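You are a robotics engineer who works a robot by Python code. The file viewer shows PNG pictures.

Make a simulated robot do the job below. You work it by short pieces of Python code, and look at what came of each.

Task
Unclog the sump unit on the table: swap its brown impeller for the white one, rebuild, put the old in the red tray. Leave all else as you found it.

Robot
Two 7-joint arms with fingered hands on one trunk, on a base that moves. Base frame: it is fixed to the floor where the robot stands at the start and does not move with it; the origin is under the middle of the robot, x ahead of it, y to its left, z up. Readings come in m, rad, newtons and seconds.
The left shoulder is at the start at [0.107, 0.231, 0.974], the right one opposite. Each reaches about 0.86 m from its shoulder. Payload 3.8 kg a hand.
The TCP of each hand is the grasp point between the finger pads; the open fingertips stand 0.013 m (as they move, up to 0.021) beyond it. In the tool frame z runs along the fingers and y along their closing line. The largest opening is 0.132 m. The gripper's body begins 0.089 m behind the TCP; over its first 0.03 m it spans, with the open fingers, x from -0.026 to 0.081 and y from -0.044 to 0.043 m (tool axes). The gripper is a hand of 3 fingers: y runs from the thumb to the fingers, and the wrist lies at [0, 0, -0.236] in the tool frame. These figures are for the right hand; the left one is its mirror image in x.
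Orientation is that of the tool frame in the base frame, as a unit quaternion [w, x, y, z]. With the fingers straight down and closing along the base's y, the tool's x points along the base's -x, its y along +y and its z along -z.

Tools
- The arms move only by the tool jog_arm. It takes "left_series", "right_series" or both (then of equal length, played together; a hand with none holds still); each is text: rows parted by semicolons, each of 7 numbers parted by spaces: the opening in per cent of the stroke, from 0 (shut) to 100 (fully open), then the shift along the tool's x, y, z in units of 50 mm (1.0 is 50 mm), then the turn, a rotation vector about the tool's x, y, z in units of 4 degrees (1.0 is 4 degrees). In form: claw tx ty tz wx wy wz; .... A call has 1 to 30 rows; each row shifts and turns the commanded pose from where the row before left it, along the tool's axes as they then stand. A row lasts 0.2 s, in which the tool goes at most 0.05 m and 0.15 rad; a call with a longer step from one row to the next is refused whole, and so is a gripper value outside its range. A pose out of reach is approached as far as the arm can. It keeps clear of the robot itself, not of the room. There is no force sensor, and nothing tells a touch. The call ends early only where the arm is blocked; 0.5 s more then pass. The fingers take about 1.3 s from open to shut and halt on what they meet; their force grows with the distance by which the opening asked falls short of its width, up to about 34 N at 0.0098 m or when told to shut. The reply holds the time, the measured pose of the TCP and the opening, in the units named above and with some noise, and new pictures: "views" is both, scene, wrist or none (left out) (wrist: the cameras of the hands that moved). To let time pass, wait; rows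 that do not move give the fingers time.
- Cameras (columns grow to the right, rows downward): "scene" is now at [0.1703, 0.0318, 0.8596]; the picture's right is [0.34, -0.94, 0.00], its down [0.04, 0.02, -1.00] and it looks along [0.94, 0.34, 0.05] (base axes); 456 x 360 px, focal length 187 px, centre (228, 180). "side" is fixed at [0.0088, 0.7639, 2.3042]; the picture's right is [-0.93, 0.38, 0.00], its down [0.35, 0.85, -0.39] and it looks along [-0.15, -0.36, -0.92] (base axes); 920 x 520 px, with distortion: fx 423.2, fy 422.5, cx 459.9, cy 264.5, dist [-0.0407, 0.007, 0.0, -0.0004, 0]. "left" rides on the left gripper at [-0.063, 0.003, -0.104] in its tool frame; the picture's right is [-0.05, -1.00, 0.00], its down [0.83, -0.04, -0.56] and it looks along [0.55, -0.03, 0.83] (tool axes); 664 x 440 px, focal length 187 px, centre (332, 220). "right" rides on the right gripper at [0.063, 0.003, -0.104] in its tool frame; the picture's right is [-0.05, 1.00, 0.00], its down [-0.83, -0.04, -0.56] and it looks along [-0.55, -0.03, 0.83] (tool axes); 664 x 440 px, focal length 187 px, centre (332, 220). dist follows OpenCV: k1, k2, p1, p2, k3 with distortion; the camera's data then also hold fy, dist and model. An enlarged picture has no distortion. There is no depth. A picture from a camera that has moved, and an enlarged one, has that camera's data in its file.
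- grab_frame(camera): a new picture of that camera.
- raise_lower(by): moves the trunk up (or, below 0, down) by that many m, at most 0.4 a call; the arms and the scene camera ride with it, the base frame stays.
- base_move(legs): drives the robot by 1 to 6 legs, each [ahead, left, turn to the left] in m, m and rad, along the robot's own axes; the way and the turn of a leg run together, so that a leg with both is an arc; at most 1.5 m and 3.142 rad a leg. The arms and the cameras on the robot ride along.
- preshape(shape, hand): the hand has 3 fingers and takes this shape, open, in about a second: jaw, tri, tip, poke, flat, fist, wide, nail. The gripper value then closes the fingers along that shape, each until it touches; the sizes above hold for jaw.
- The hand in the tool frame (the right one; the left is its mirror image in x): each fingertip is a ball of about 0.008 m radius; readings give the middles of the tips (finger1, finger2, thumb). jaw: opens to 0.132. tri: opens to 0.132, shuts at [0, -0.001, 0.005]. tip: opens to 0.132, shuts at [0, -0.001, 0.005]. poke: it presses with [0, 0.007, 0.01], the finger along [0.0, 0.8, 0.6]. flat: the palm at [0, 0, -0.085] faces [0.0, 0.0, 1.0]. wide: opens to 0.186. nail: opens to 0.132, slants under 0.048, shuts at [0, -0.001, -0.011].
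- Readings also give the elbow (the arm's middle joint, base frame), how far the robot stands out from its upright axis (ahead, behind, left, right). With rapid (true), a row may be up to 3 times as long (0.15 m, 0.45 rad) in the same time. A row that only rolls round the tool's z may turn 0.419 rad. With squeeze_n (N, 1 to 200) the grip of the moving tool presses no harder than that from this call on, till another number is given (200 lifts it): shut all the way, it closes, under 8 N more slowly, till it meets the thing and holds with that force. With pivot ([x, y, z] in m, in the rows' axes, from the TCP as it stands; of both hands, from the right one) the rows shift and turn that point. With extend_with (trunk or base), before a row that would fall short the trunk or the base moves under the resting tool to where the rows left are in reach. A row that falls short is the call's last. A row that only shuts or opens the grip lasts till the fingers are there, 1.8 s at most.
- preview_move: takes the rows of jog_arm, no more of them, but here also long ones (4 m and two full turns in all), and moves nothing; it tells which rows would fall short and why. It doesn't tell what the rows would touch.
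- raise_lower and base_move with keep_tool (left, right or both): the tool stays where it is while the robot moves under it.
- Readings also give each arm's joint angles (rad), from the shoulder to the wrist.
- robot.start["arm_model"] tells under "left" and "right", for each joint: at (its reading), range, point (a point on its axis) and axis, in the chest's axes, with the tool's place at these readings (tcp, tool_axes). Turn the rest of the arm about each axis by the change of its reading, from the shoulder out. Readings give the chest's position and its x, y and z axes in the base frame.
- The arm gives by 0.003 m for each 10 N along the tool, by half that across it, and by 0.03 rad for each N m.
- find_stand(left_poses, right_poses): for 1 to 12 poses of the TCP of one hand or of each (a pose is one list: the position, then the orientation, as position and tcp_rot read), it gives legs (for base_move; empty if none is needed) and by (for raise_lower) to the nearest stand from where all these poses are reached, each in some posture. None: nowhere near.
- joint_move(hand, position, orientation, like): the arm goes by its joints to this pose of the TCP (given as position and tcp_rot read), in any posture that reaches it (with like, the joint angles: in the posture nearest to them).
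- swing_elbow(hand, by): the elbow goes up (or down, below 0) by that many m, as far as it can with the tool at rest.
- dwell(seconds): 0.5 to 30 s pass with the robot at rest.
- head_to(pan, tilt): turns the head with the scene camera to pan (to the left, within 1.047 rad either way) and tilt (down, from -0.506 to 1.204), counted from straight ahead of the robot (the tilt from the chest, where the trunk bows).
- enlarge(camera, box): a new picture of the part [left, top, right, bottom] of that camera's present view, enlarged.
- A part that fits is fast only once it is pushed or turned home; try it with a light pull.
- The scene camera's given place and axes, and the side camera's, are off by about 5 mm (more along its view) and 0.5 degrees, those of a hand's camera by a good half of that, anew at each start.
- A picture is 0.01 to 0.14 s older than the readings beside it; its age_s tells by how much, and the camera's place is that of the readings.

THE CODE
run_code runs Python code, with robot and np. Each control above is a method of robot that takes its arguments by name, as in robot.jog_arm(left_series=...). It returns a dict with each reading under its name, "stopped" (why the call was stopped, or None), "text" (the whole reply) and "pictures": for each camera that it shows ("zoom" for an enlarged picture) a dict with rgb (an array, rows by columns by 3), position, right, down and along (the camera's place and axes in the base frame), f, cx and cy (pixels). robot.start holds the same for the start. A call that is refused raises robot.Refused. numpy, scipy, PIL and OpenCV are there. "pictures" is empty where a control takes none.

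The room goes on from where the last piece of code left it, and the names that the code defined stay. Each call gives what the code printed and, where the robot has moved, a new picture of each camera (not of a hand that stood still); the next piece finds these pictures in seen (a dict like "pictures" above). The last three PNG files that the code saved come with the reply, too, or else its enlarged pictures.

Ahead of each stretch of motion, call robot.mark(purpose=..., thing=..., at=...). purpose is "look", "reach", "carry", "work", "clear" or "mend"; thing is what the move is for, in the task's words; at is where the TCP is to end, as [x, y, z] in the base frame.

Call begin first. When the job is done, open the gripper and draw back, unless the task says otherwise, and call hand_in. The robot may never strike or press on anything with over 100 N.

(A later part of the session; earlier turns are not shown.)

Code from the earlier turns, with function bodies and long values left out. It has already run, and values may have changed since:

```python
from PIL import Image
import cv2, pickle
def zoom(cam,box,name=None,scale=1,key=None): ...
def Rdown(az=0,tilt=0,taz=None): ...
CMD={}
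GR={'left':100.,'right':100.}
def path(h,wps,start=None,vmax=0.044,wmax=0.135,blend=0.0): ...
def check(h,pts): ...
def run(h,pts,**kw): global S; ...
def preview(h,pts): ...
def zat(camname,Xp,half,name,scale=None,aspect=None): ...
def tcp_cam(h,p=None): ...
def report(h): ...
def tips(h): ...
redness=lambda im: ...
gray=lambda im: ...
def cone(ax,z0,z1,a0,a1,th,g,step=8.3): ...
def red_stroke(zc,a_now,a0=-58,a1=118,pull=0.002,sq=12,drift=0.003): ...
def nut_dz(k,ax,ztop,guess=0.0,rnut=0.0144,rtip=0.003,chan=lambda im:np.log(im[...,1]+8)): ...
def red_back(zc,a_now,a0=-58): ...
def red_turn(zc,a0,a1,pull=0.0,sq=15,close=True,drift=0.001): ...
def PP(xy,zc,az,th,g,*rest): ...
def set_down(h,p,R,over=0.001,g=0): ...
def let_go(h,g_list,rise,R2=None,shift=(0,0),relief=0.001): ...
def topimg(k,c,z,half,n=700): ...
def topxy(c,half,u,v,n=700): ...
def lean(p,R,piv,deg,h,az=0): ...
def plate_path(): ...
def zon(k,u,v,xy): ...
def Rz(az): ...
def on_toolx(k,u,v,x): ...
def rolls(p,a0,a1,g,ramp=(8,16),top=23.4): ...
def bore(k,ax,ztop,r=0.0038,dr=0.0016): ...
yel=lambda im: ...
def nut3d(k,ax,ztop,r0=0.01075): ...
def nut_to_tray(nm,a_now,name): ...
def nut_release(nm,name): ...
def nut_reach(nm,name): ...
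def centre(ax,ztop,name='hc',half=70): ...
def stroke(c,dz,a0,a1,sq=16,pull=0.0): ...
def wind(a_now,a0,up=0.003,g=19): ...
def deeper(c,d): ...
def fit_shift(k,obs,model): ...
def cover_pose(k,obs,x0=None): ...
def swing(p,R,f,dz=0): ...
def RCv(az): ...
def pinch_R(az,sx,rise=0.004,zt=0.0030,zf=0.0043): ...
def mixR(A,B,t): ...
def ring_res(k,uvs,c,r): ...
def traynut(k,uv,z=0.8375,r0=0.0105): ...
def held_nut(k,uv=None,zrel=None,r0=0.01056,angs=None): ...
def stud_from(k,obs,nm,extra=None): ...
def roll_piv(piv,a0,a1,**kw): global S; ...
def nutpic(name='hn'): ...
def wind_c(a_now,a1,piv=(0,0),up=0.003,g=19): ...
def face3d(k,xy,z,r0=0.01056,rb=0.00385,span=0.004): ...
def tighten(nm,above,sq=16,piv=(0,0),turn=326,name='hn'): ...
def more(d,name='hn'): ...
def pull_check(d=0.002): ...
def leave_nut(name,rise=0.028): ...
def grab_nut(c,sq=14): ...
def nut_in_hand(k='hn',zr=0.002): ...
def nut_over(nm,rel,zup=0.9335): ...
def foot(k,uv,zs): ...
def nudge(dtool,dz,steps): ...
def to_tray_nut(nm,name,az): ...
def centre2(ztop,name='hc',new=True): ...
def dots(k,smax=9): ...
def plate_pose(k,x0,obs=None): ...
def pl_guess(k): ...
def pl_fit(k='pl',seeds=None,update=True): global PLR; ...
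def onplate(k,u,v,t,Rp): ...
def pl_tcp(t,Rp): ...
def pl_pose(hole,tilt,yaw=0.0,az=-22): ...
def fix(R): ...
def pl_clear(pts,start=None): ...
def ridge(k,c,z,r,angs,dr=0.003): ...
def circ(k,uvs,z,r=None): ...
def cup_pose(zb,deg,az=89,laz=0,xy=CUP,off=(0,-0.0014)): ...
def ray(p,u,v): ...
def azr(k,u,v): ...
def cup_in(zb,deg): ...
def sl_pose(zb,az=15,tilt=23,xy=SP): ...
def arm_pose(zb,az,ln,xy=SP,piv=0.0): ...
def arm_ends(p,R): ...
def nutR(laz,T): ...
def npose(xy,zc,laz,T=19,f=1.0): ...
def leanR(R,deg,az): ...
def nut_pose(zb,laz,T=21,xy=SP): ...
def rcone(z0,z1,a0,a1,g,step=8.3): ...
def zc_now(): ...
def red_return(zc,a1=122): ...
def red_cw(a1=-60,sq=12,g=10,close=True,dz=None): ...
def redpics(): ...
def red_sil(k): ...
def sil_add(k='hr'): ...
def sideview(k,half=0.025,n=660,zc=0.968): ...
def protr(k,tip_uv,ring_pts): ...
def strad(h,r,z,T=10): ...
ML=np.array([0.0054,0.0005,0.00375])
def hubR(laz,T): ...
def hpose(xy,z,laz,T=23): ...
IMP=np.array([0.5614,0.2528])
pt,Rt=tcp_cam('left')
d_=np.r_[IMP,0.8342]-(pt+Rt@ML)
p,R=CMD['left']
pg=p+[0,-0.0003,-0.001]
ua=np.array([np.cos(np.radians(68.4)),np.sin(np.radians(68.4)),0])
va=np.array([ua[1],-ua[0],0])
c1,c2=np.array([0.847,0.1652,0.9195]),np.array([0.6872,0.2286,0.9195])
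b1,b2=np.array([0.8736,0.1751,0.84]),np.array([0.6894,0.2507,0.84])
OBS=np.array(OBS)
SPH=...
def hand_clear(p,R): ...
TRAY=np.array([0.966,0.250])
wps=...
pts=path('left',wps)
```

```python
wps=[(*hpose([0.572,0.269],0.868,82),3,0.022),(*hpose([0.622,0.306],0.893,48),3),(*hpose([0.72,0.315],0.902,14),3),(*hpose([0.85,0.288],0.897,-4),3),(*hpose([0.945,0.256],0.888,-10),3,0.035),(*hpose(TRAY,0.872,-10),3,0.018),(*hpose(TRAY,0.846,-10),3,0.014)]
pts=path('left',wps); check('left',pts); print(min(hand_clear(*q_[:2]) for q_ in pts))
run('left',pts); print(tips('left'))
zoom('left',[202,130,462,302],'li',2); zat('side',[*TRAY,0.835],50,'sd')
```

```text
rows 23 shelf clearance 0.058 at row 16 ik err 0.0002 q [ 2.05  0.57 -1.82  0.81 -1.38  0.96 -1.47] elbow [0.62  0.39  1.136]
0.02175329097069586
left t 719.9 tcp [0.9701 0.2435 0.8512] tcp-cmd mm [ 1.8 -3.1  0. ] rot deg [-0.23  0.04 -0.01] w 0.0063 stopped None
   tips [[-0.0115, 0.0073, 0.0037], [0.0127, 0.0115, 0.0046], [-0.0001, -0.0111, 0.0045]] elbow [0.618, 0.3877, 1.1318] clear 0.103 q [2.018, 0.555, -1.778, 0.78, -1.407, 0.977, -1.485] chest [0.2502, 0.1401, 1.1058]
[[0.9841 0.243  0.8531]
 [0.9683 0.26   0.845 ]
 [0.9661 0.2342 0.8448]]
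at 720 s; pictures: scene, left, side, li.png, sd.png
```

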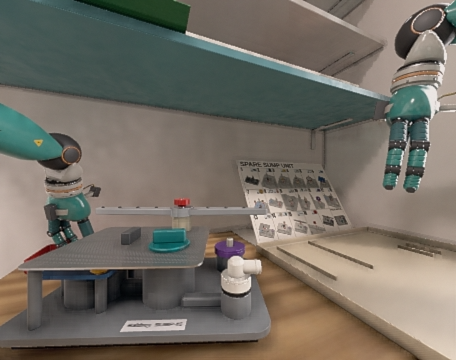

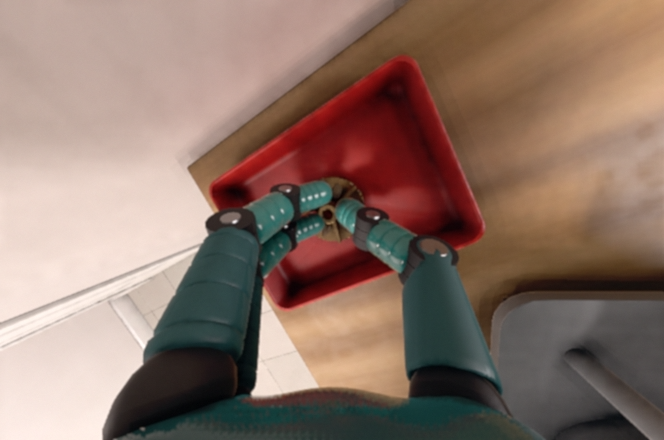

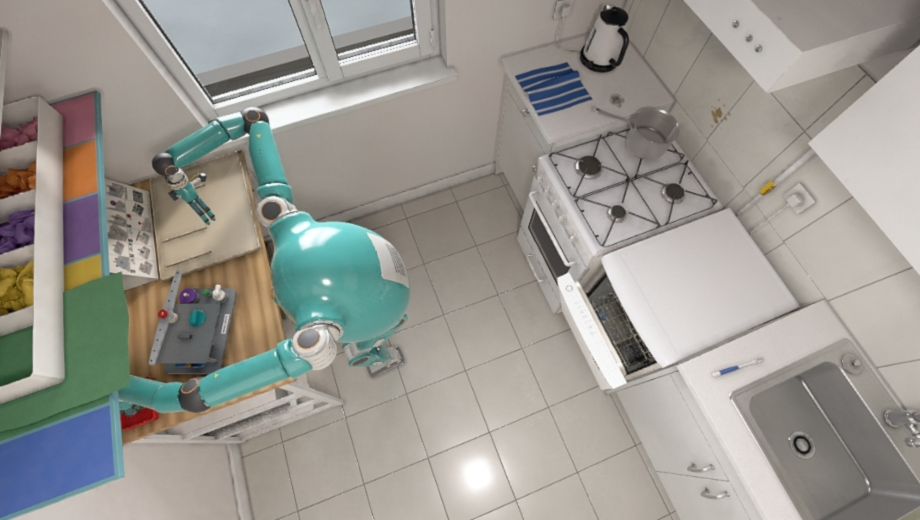

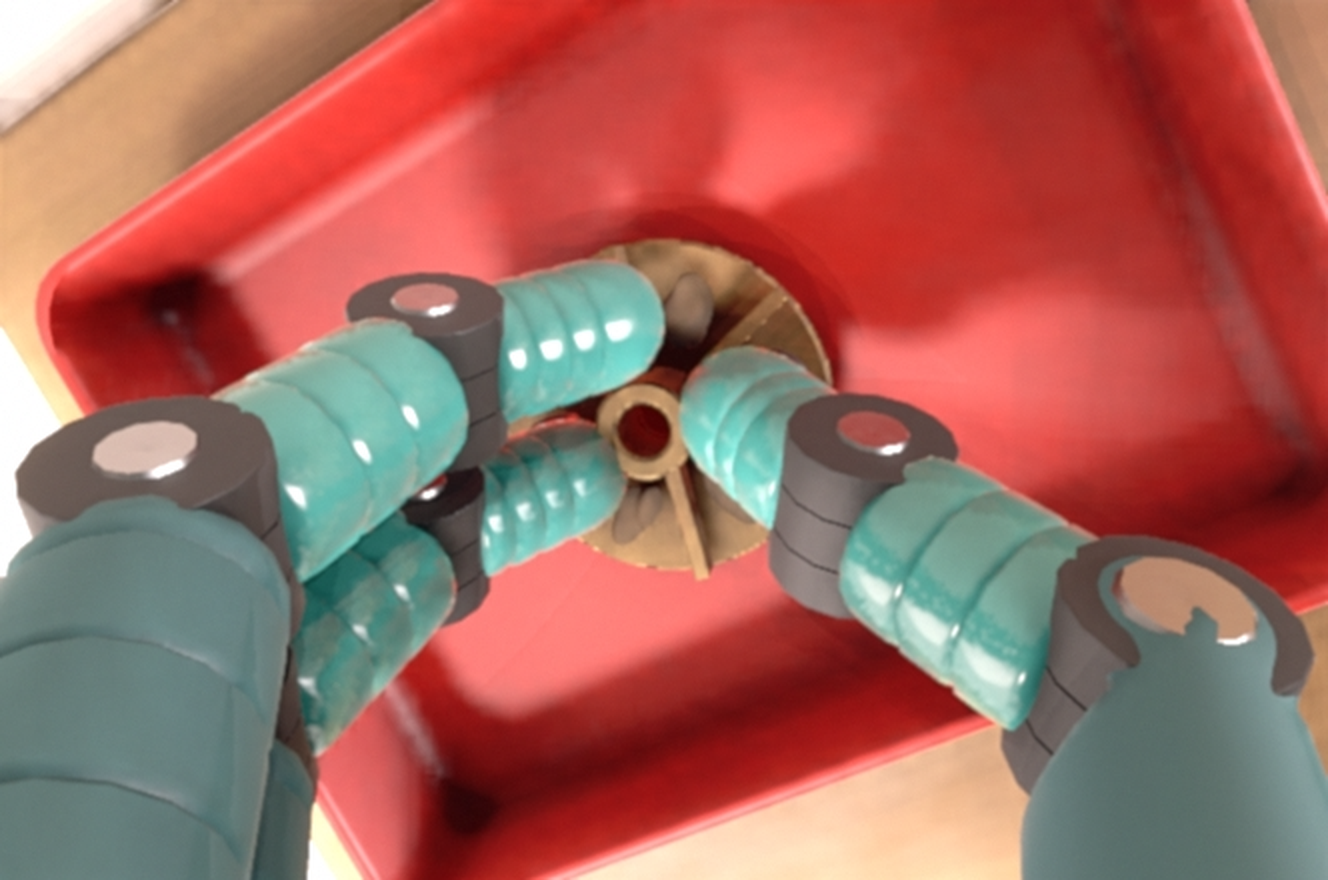

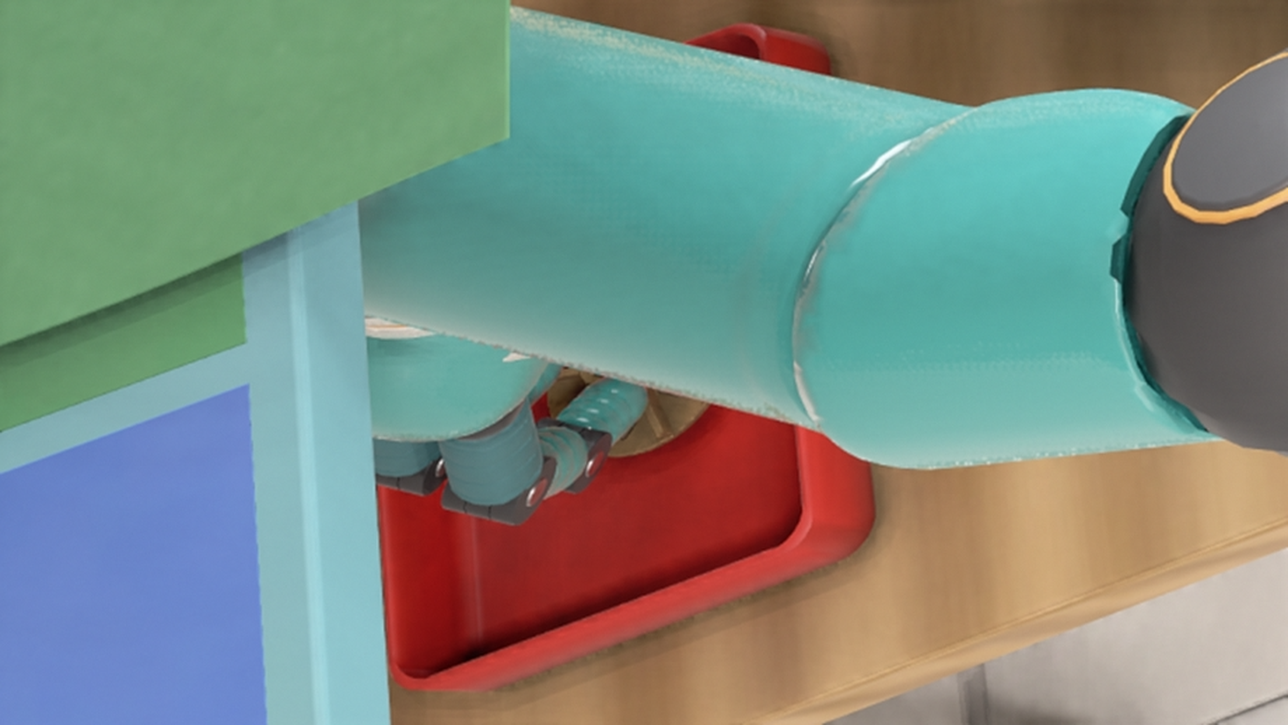

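```python
p,R=CMD['left']
run('left',[(p+[0,0,-0.0045],R,3),(p+[0,0,-0.007],R,3),(p+[0,0,-0.0085],R,3)]); print(tips('left'))
zoom('left',[202,130,462,302],'li',2)
```

```text
left t 721.0 tcp [0.9691 0.245  0.8452] tcp-cmd mm [ 0.8 -1.6  2.6] rot deg [-0.24 -0.13  0.18] w 0.0058 stopped None
   tips [[-0.0115, 0.0073, 0.0037], [0.0127, 0.0115, 0.0046], [-0.0001, -0.0111, 0.0045]] elbow [0.62, 0.3847, 1.1271] clear 0.107 q [2.007, 0.55, -1.78, 0.773, -1.412, 0.967, -1.485] chest [0.2498, 0.1401, 1.1058]
[[0.9831 0.2446 0.8472]
 [0.9673 0.2616 0.8391]
 [0.9652 0.2357 0.8388]]
at 721 s; pictures: scene, left, side, li.png
```

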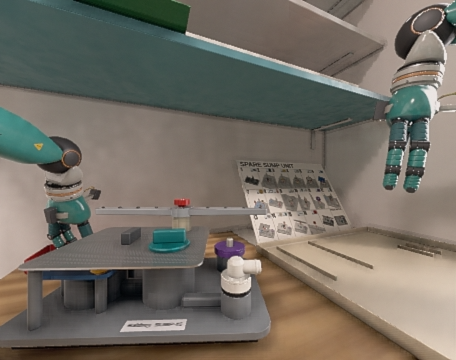

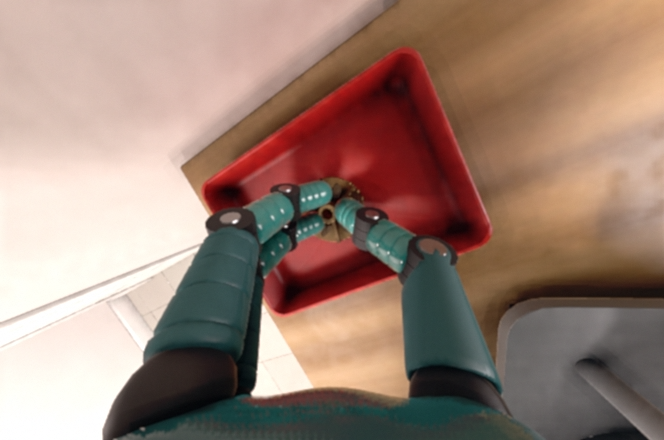

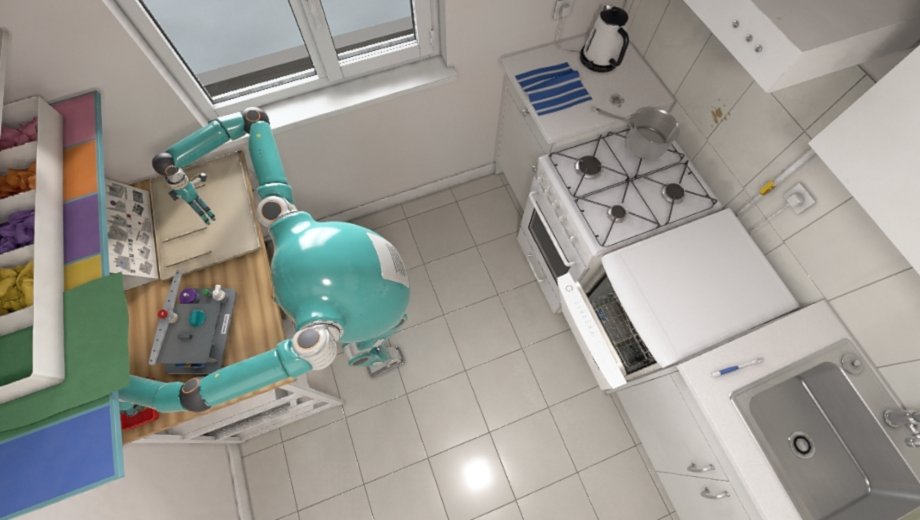

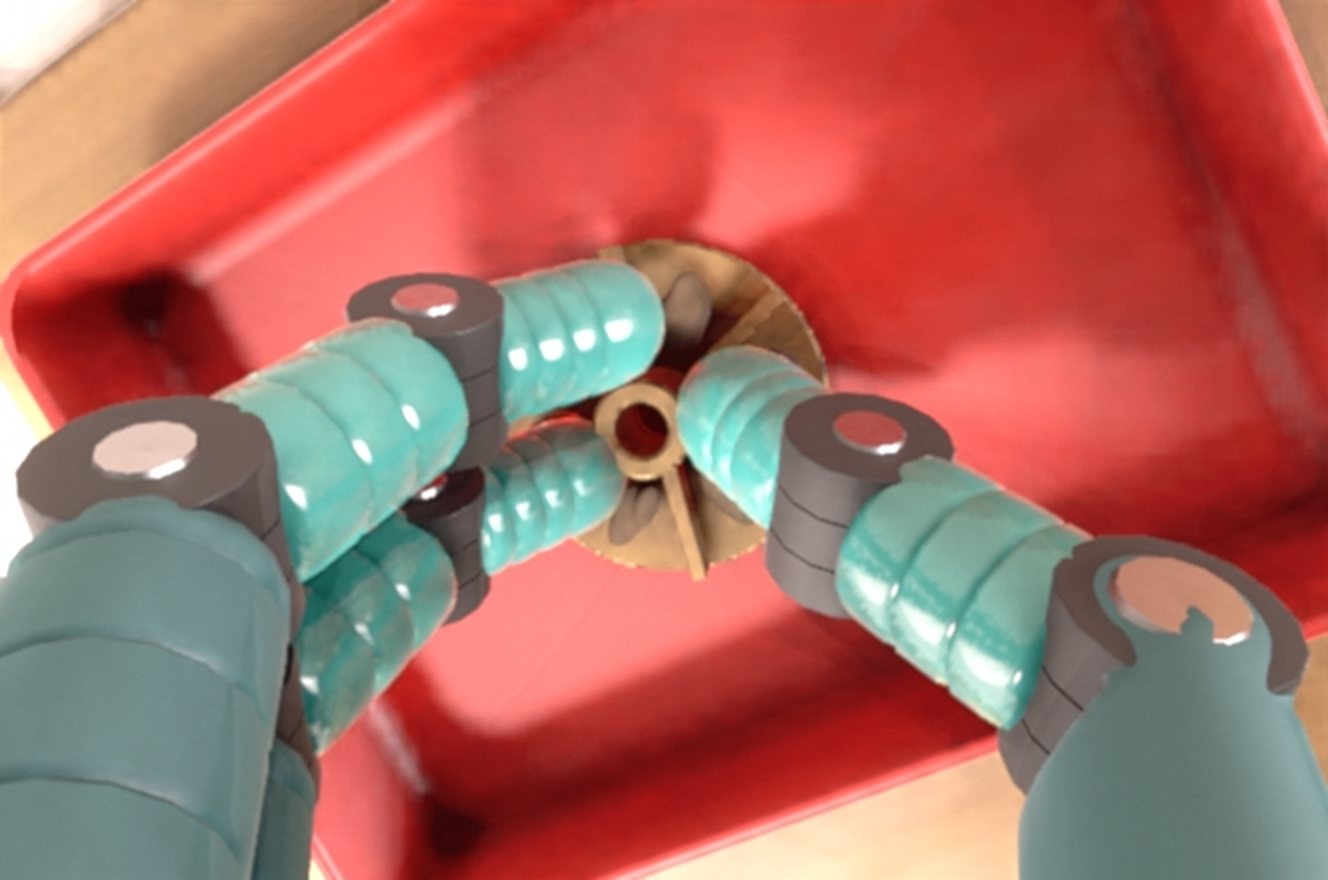

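```python
p,R=CMD['left']
pts=[(p+[0,0,0.0015],R,9),(p+[0,0,0.002],R,15),(p+[0,0,0.009],R,17),(p+[-0.002,0,0.026],R,20),(p+[-0.012,0.005,0.052],R,24)]
GR0=GR['left']; GR['left']=24
pts+=path('left',[(np.array([0.86,0.315,0.935]),mixR(R,Rdown(-15,8),0.35),40),(np.array([0.66,0.40,0.985]),Rdown(-15,8),80)],start=pts[-1][:2]); GR['left']=GR0
cl=check('left',pts); hc_=min(hand_clear(*q_[:2]) for q_ in pts); print(hc_)
if cl>0.015 and hc_>0.02:
    robot.mark(purpose="clear",thing="brown impeller",at=[0.66,0.40,0.985])
    run('left',pts)
    zoom('side',[100,260,300,440],'sd',1.4); zat('scene',[0.74,0.05,0.90],135,'sc'); zat('left',[*TRAY,0.83],60,'li')
```

```text
rows 14 shelf clearance 0.032 at row 9 ik err 0.0001 q [ 2.45  1.58 -1.85  2.14 -1.29  1.32 -0.86] elbow [0.435 0.635 1.25 ]
0.04586840400302385
left t 724.9 tcp [0.6614 0.3986 0.9844] tcp-cmd mm [ 1.4 -1.4 -0.6] rot deg [0.11 0.09 0.09] w 0.1022 stopped None
   tips [[-0.0122, 0.0596, 0.0062], [0.0121, 0.0601, 0.0042], [-0.0002, -0.0609, 0.0046]] elbow [0.4362, 0.6317, 1.2507] clear 0.054 q [2.447, 1.578, -1.848, 2.135, -1.286, 1.326, -0.857] chest [0.2501, 0.1401, 1.1061]
at 725 s; pictures: scene, left, side, sd.png, sc.png, li.png
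```

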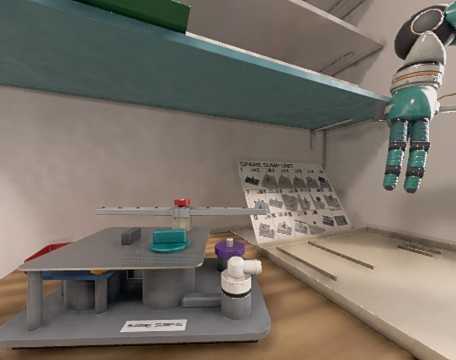

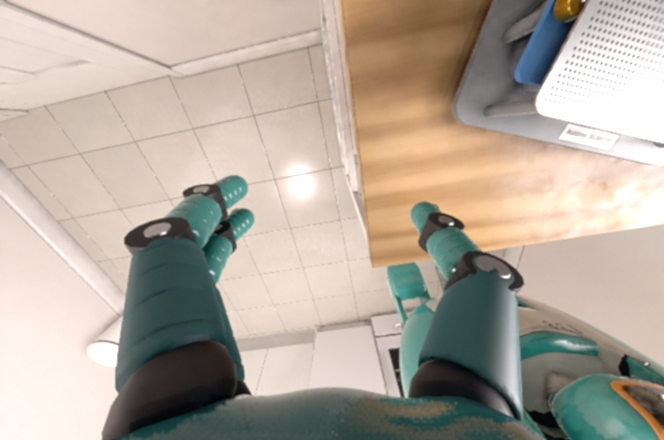

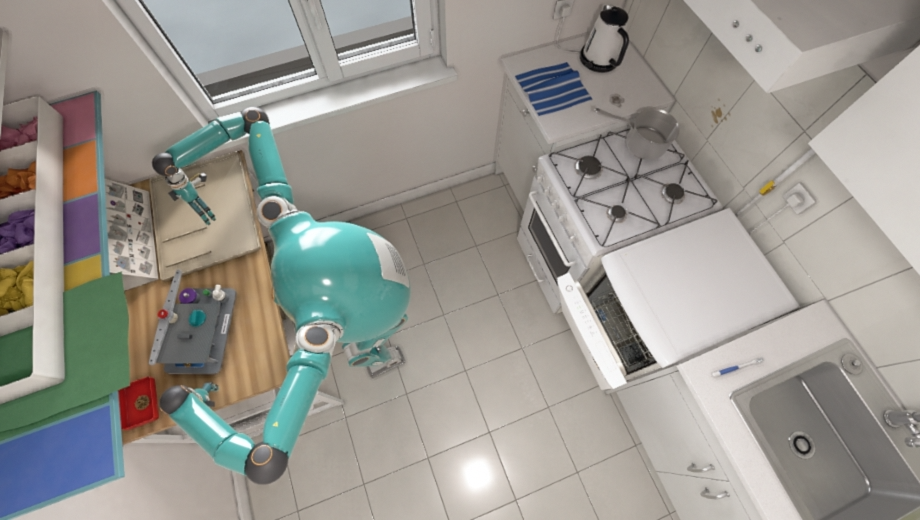

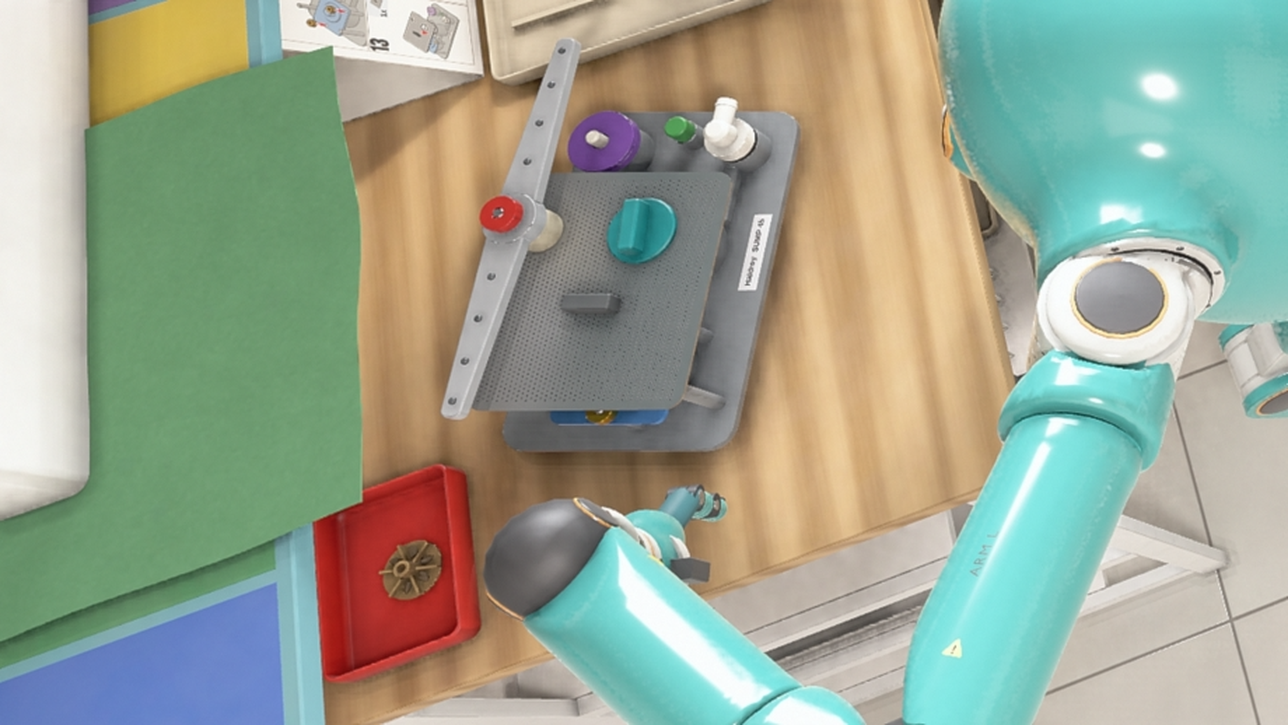

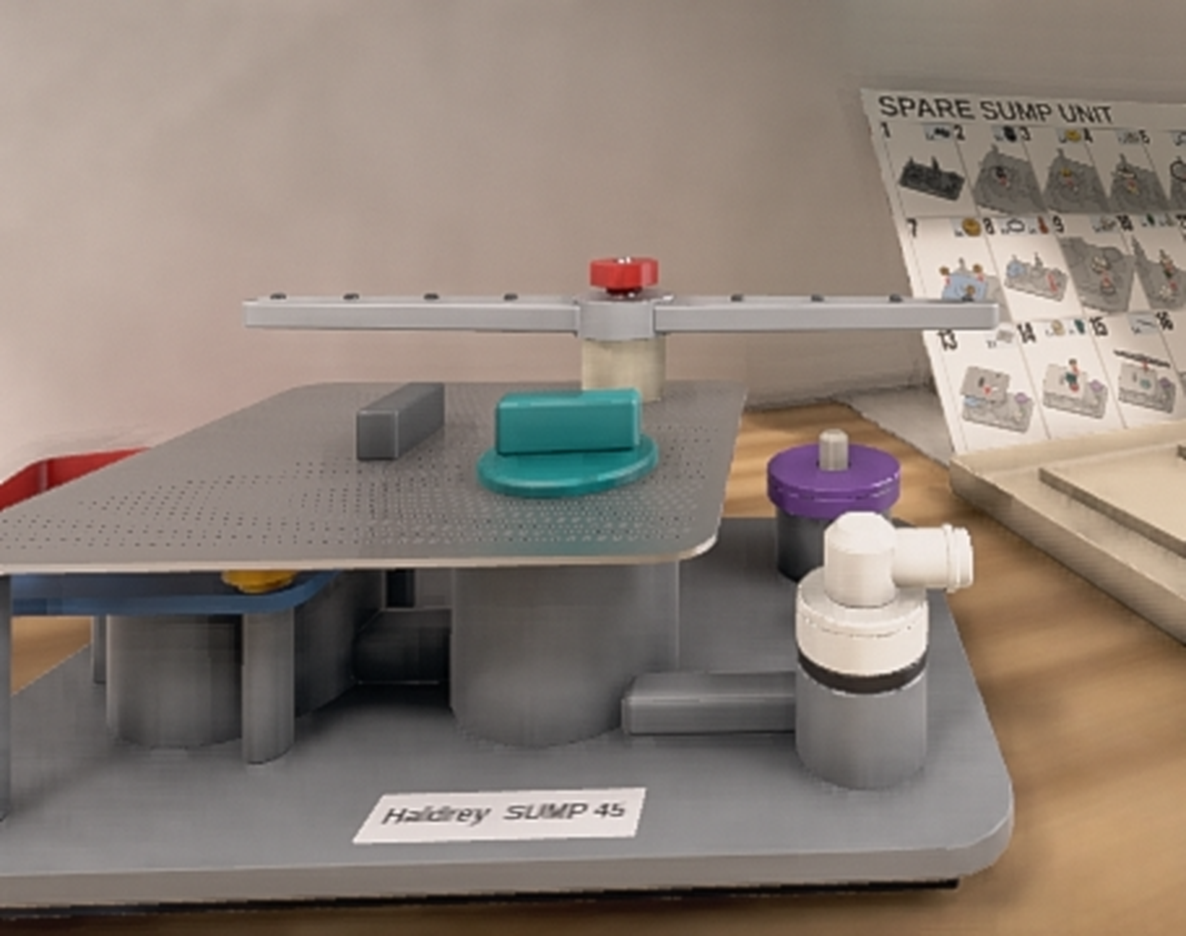

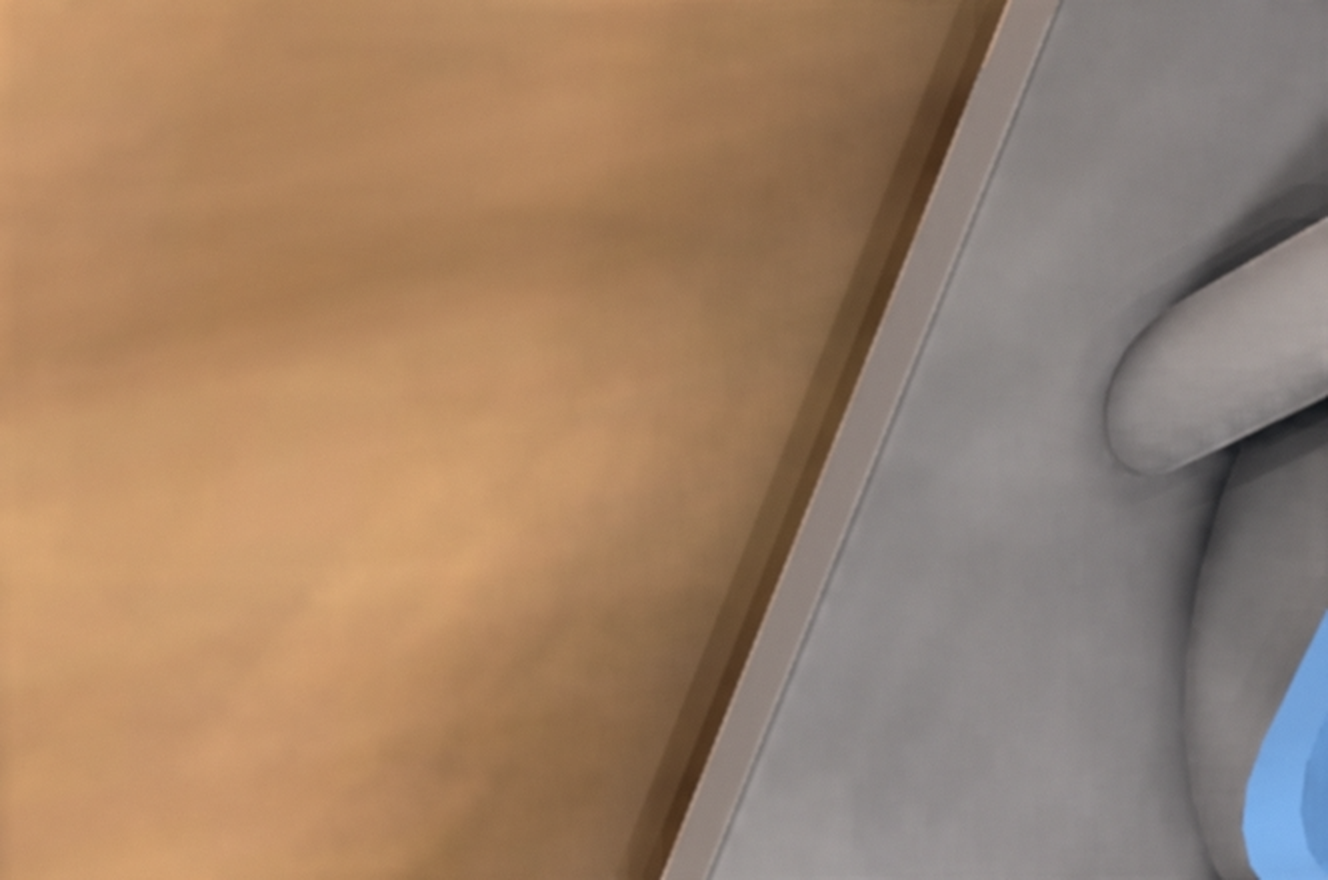

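```python
a=robot.start['pictures']['side']['rgb']; b=robot.grab_frame(camera='side')['pictures']['side']['rgb']
crop=lambda im: np.array(Image.fromarray(im[130:460,60:320]).resize((780,990),Image.LANCZOS))
Image.fromarray(np.hstack([crop(a),crop(b)])).save('cmp.png')
d=np.abs(cv2.GaussianBlur(a,(0,0),1).astype(int)-cv2.GaussianBlur(b,(0,0),1).astype(int)).max(2)
Image.fromarray(np.vstack([a,np.repeat(np.clip(d*4,0,255).astype(np.uint8)[...,None],3,2)])).save('cmp2.png')
```

```text
at 725 s; pictures: cmp.png, cmp2.png
```

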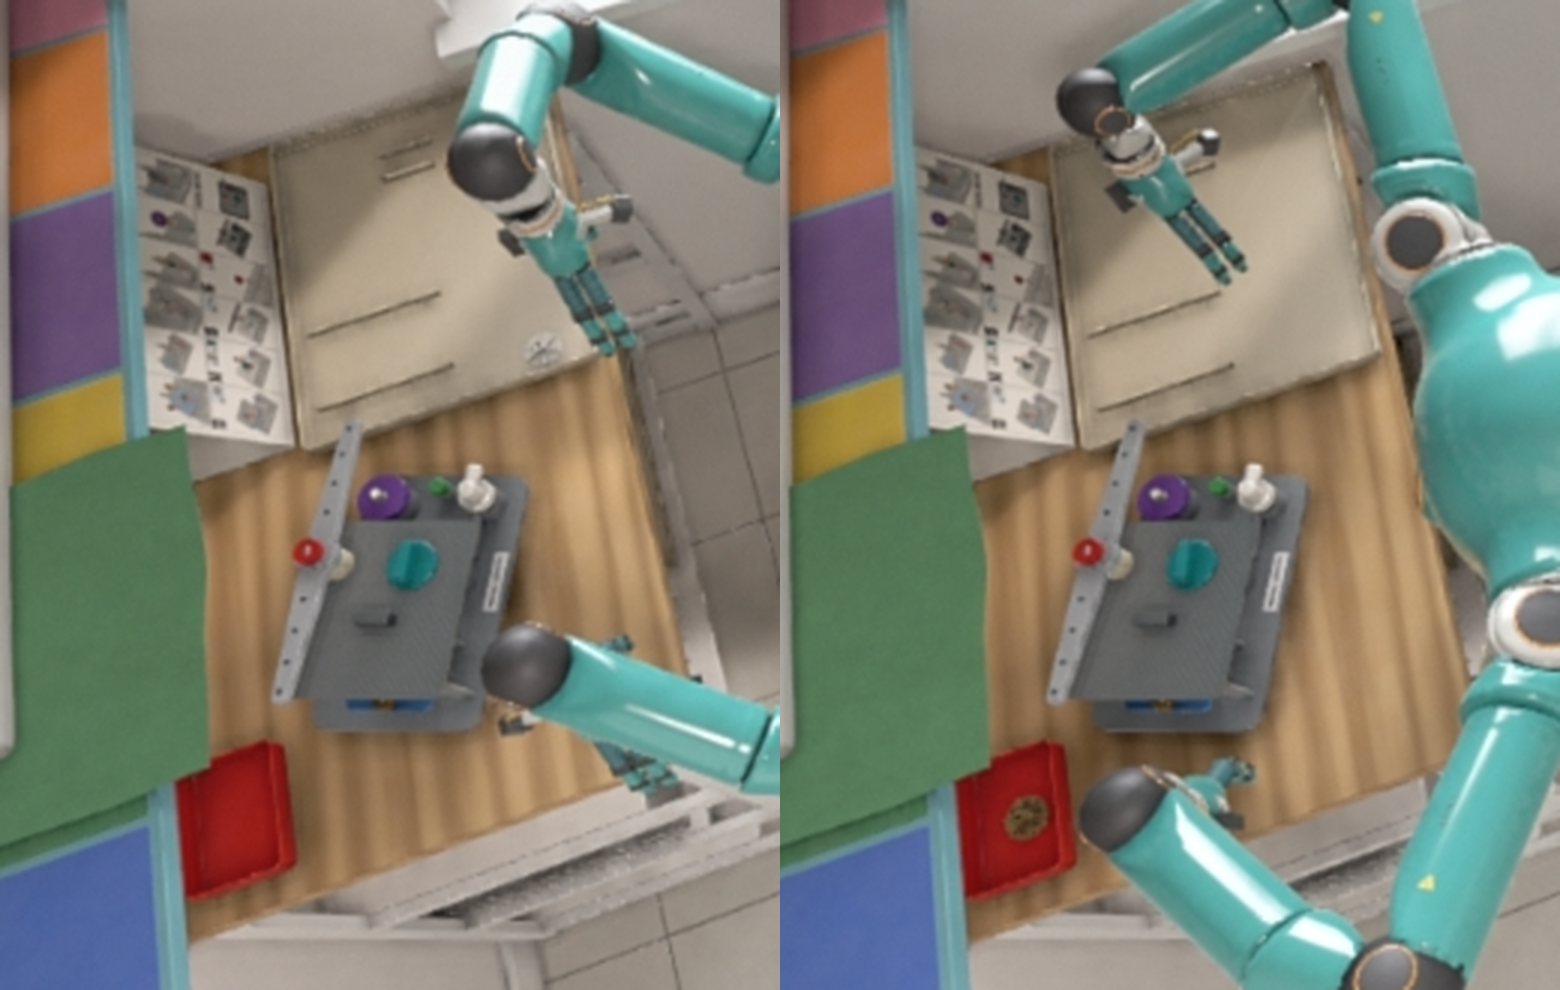

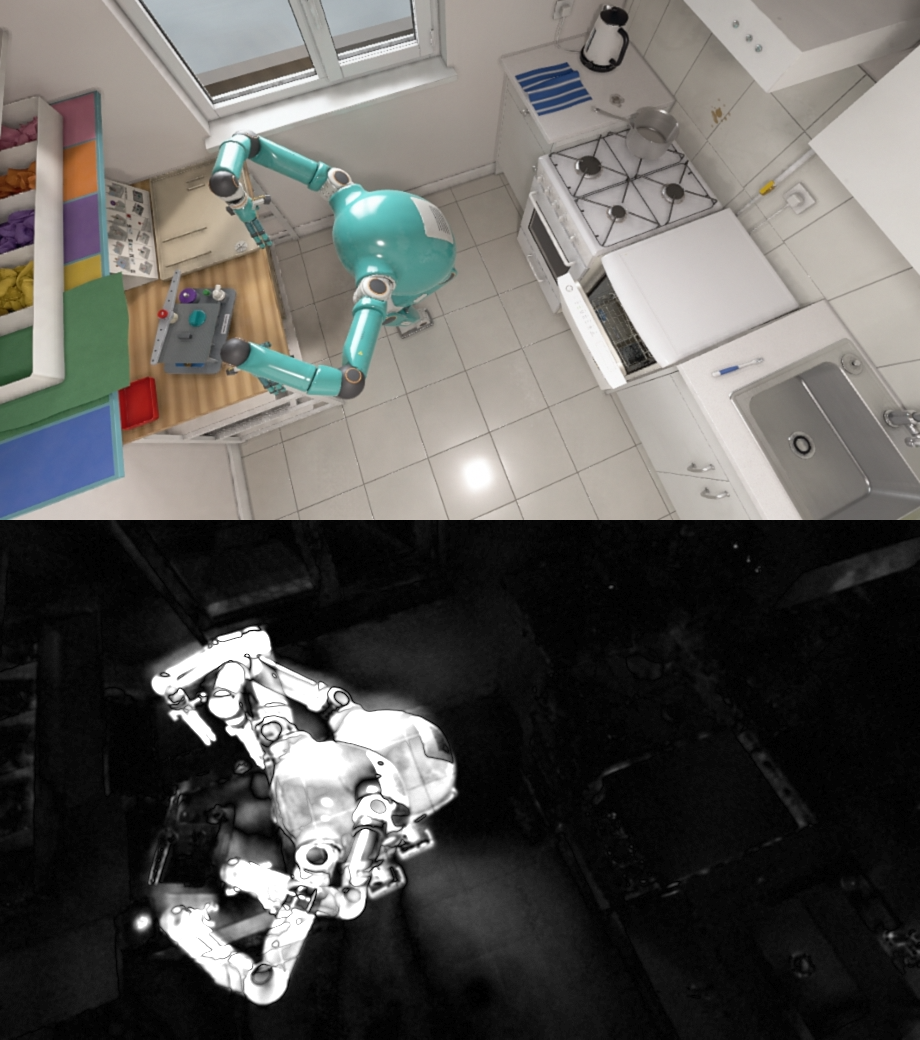

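Request:
hand_in()

```text
Handed in.
```

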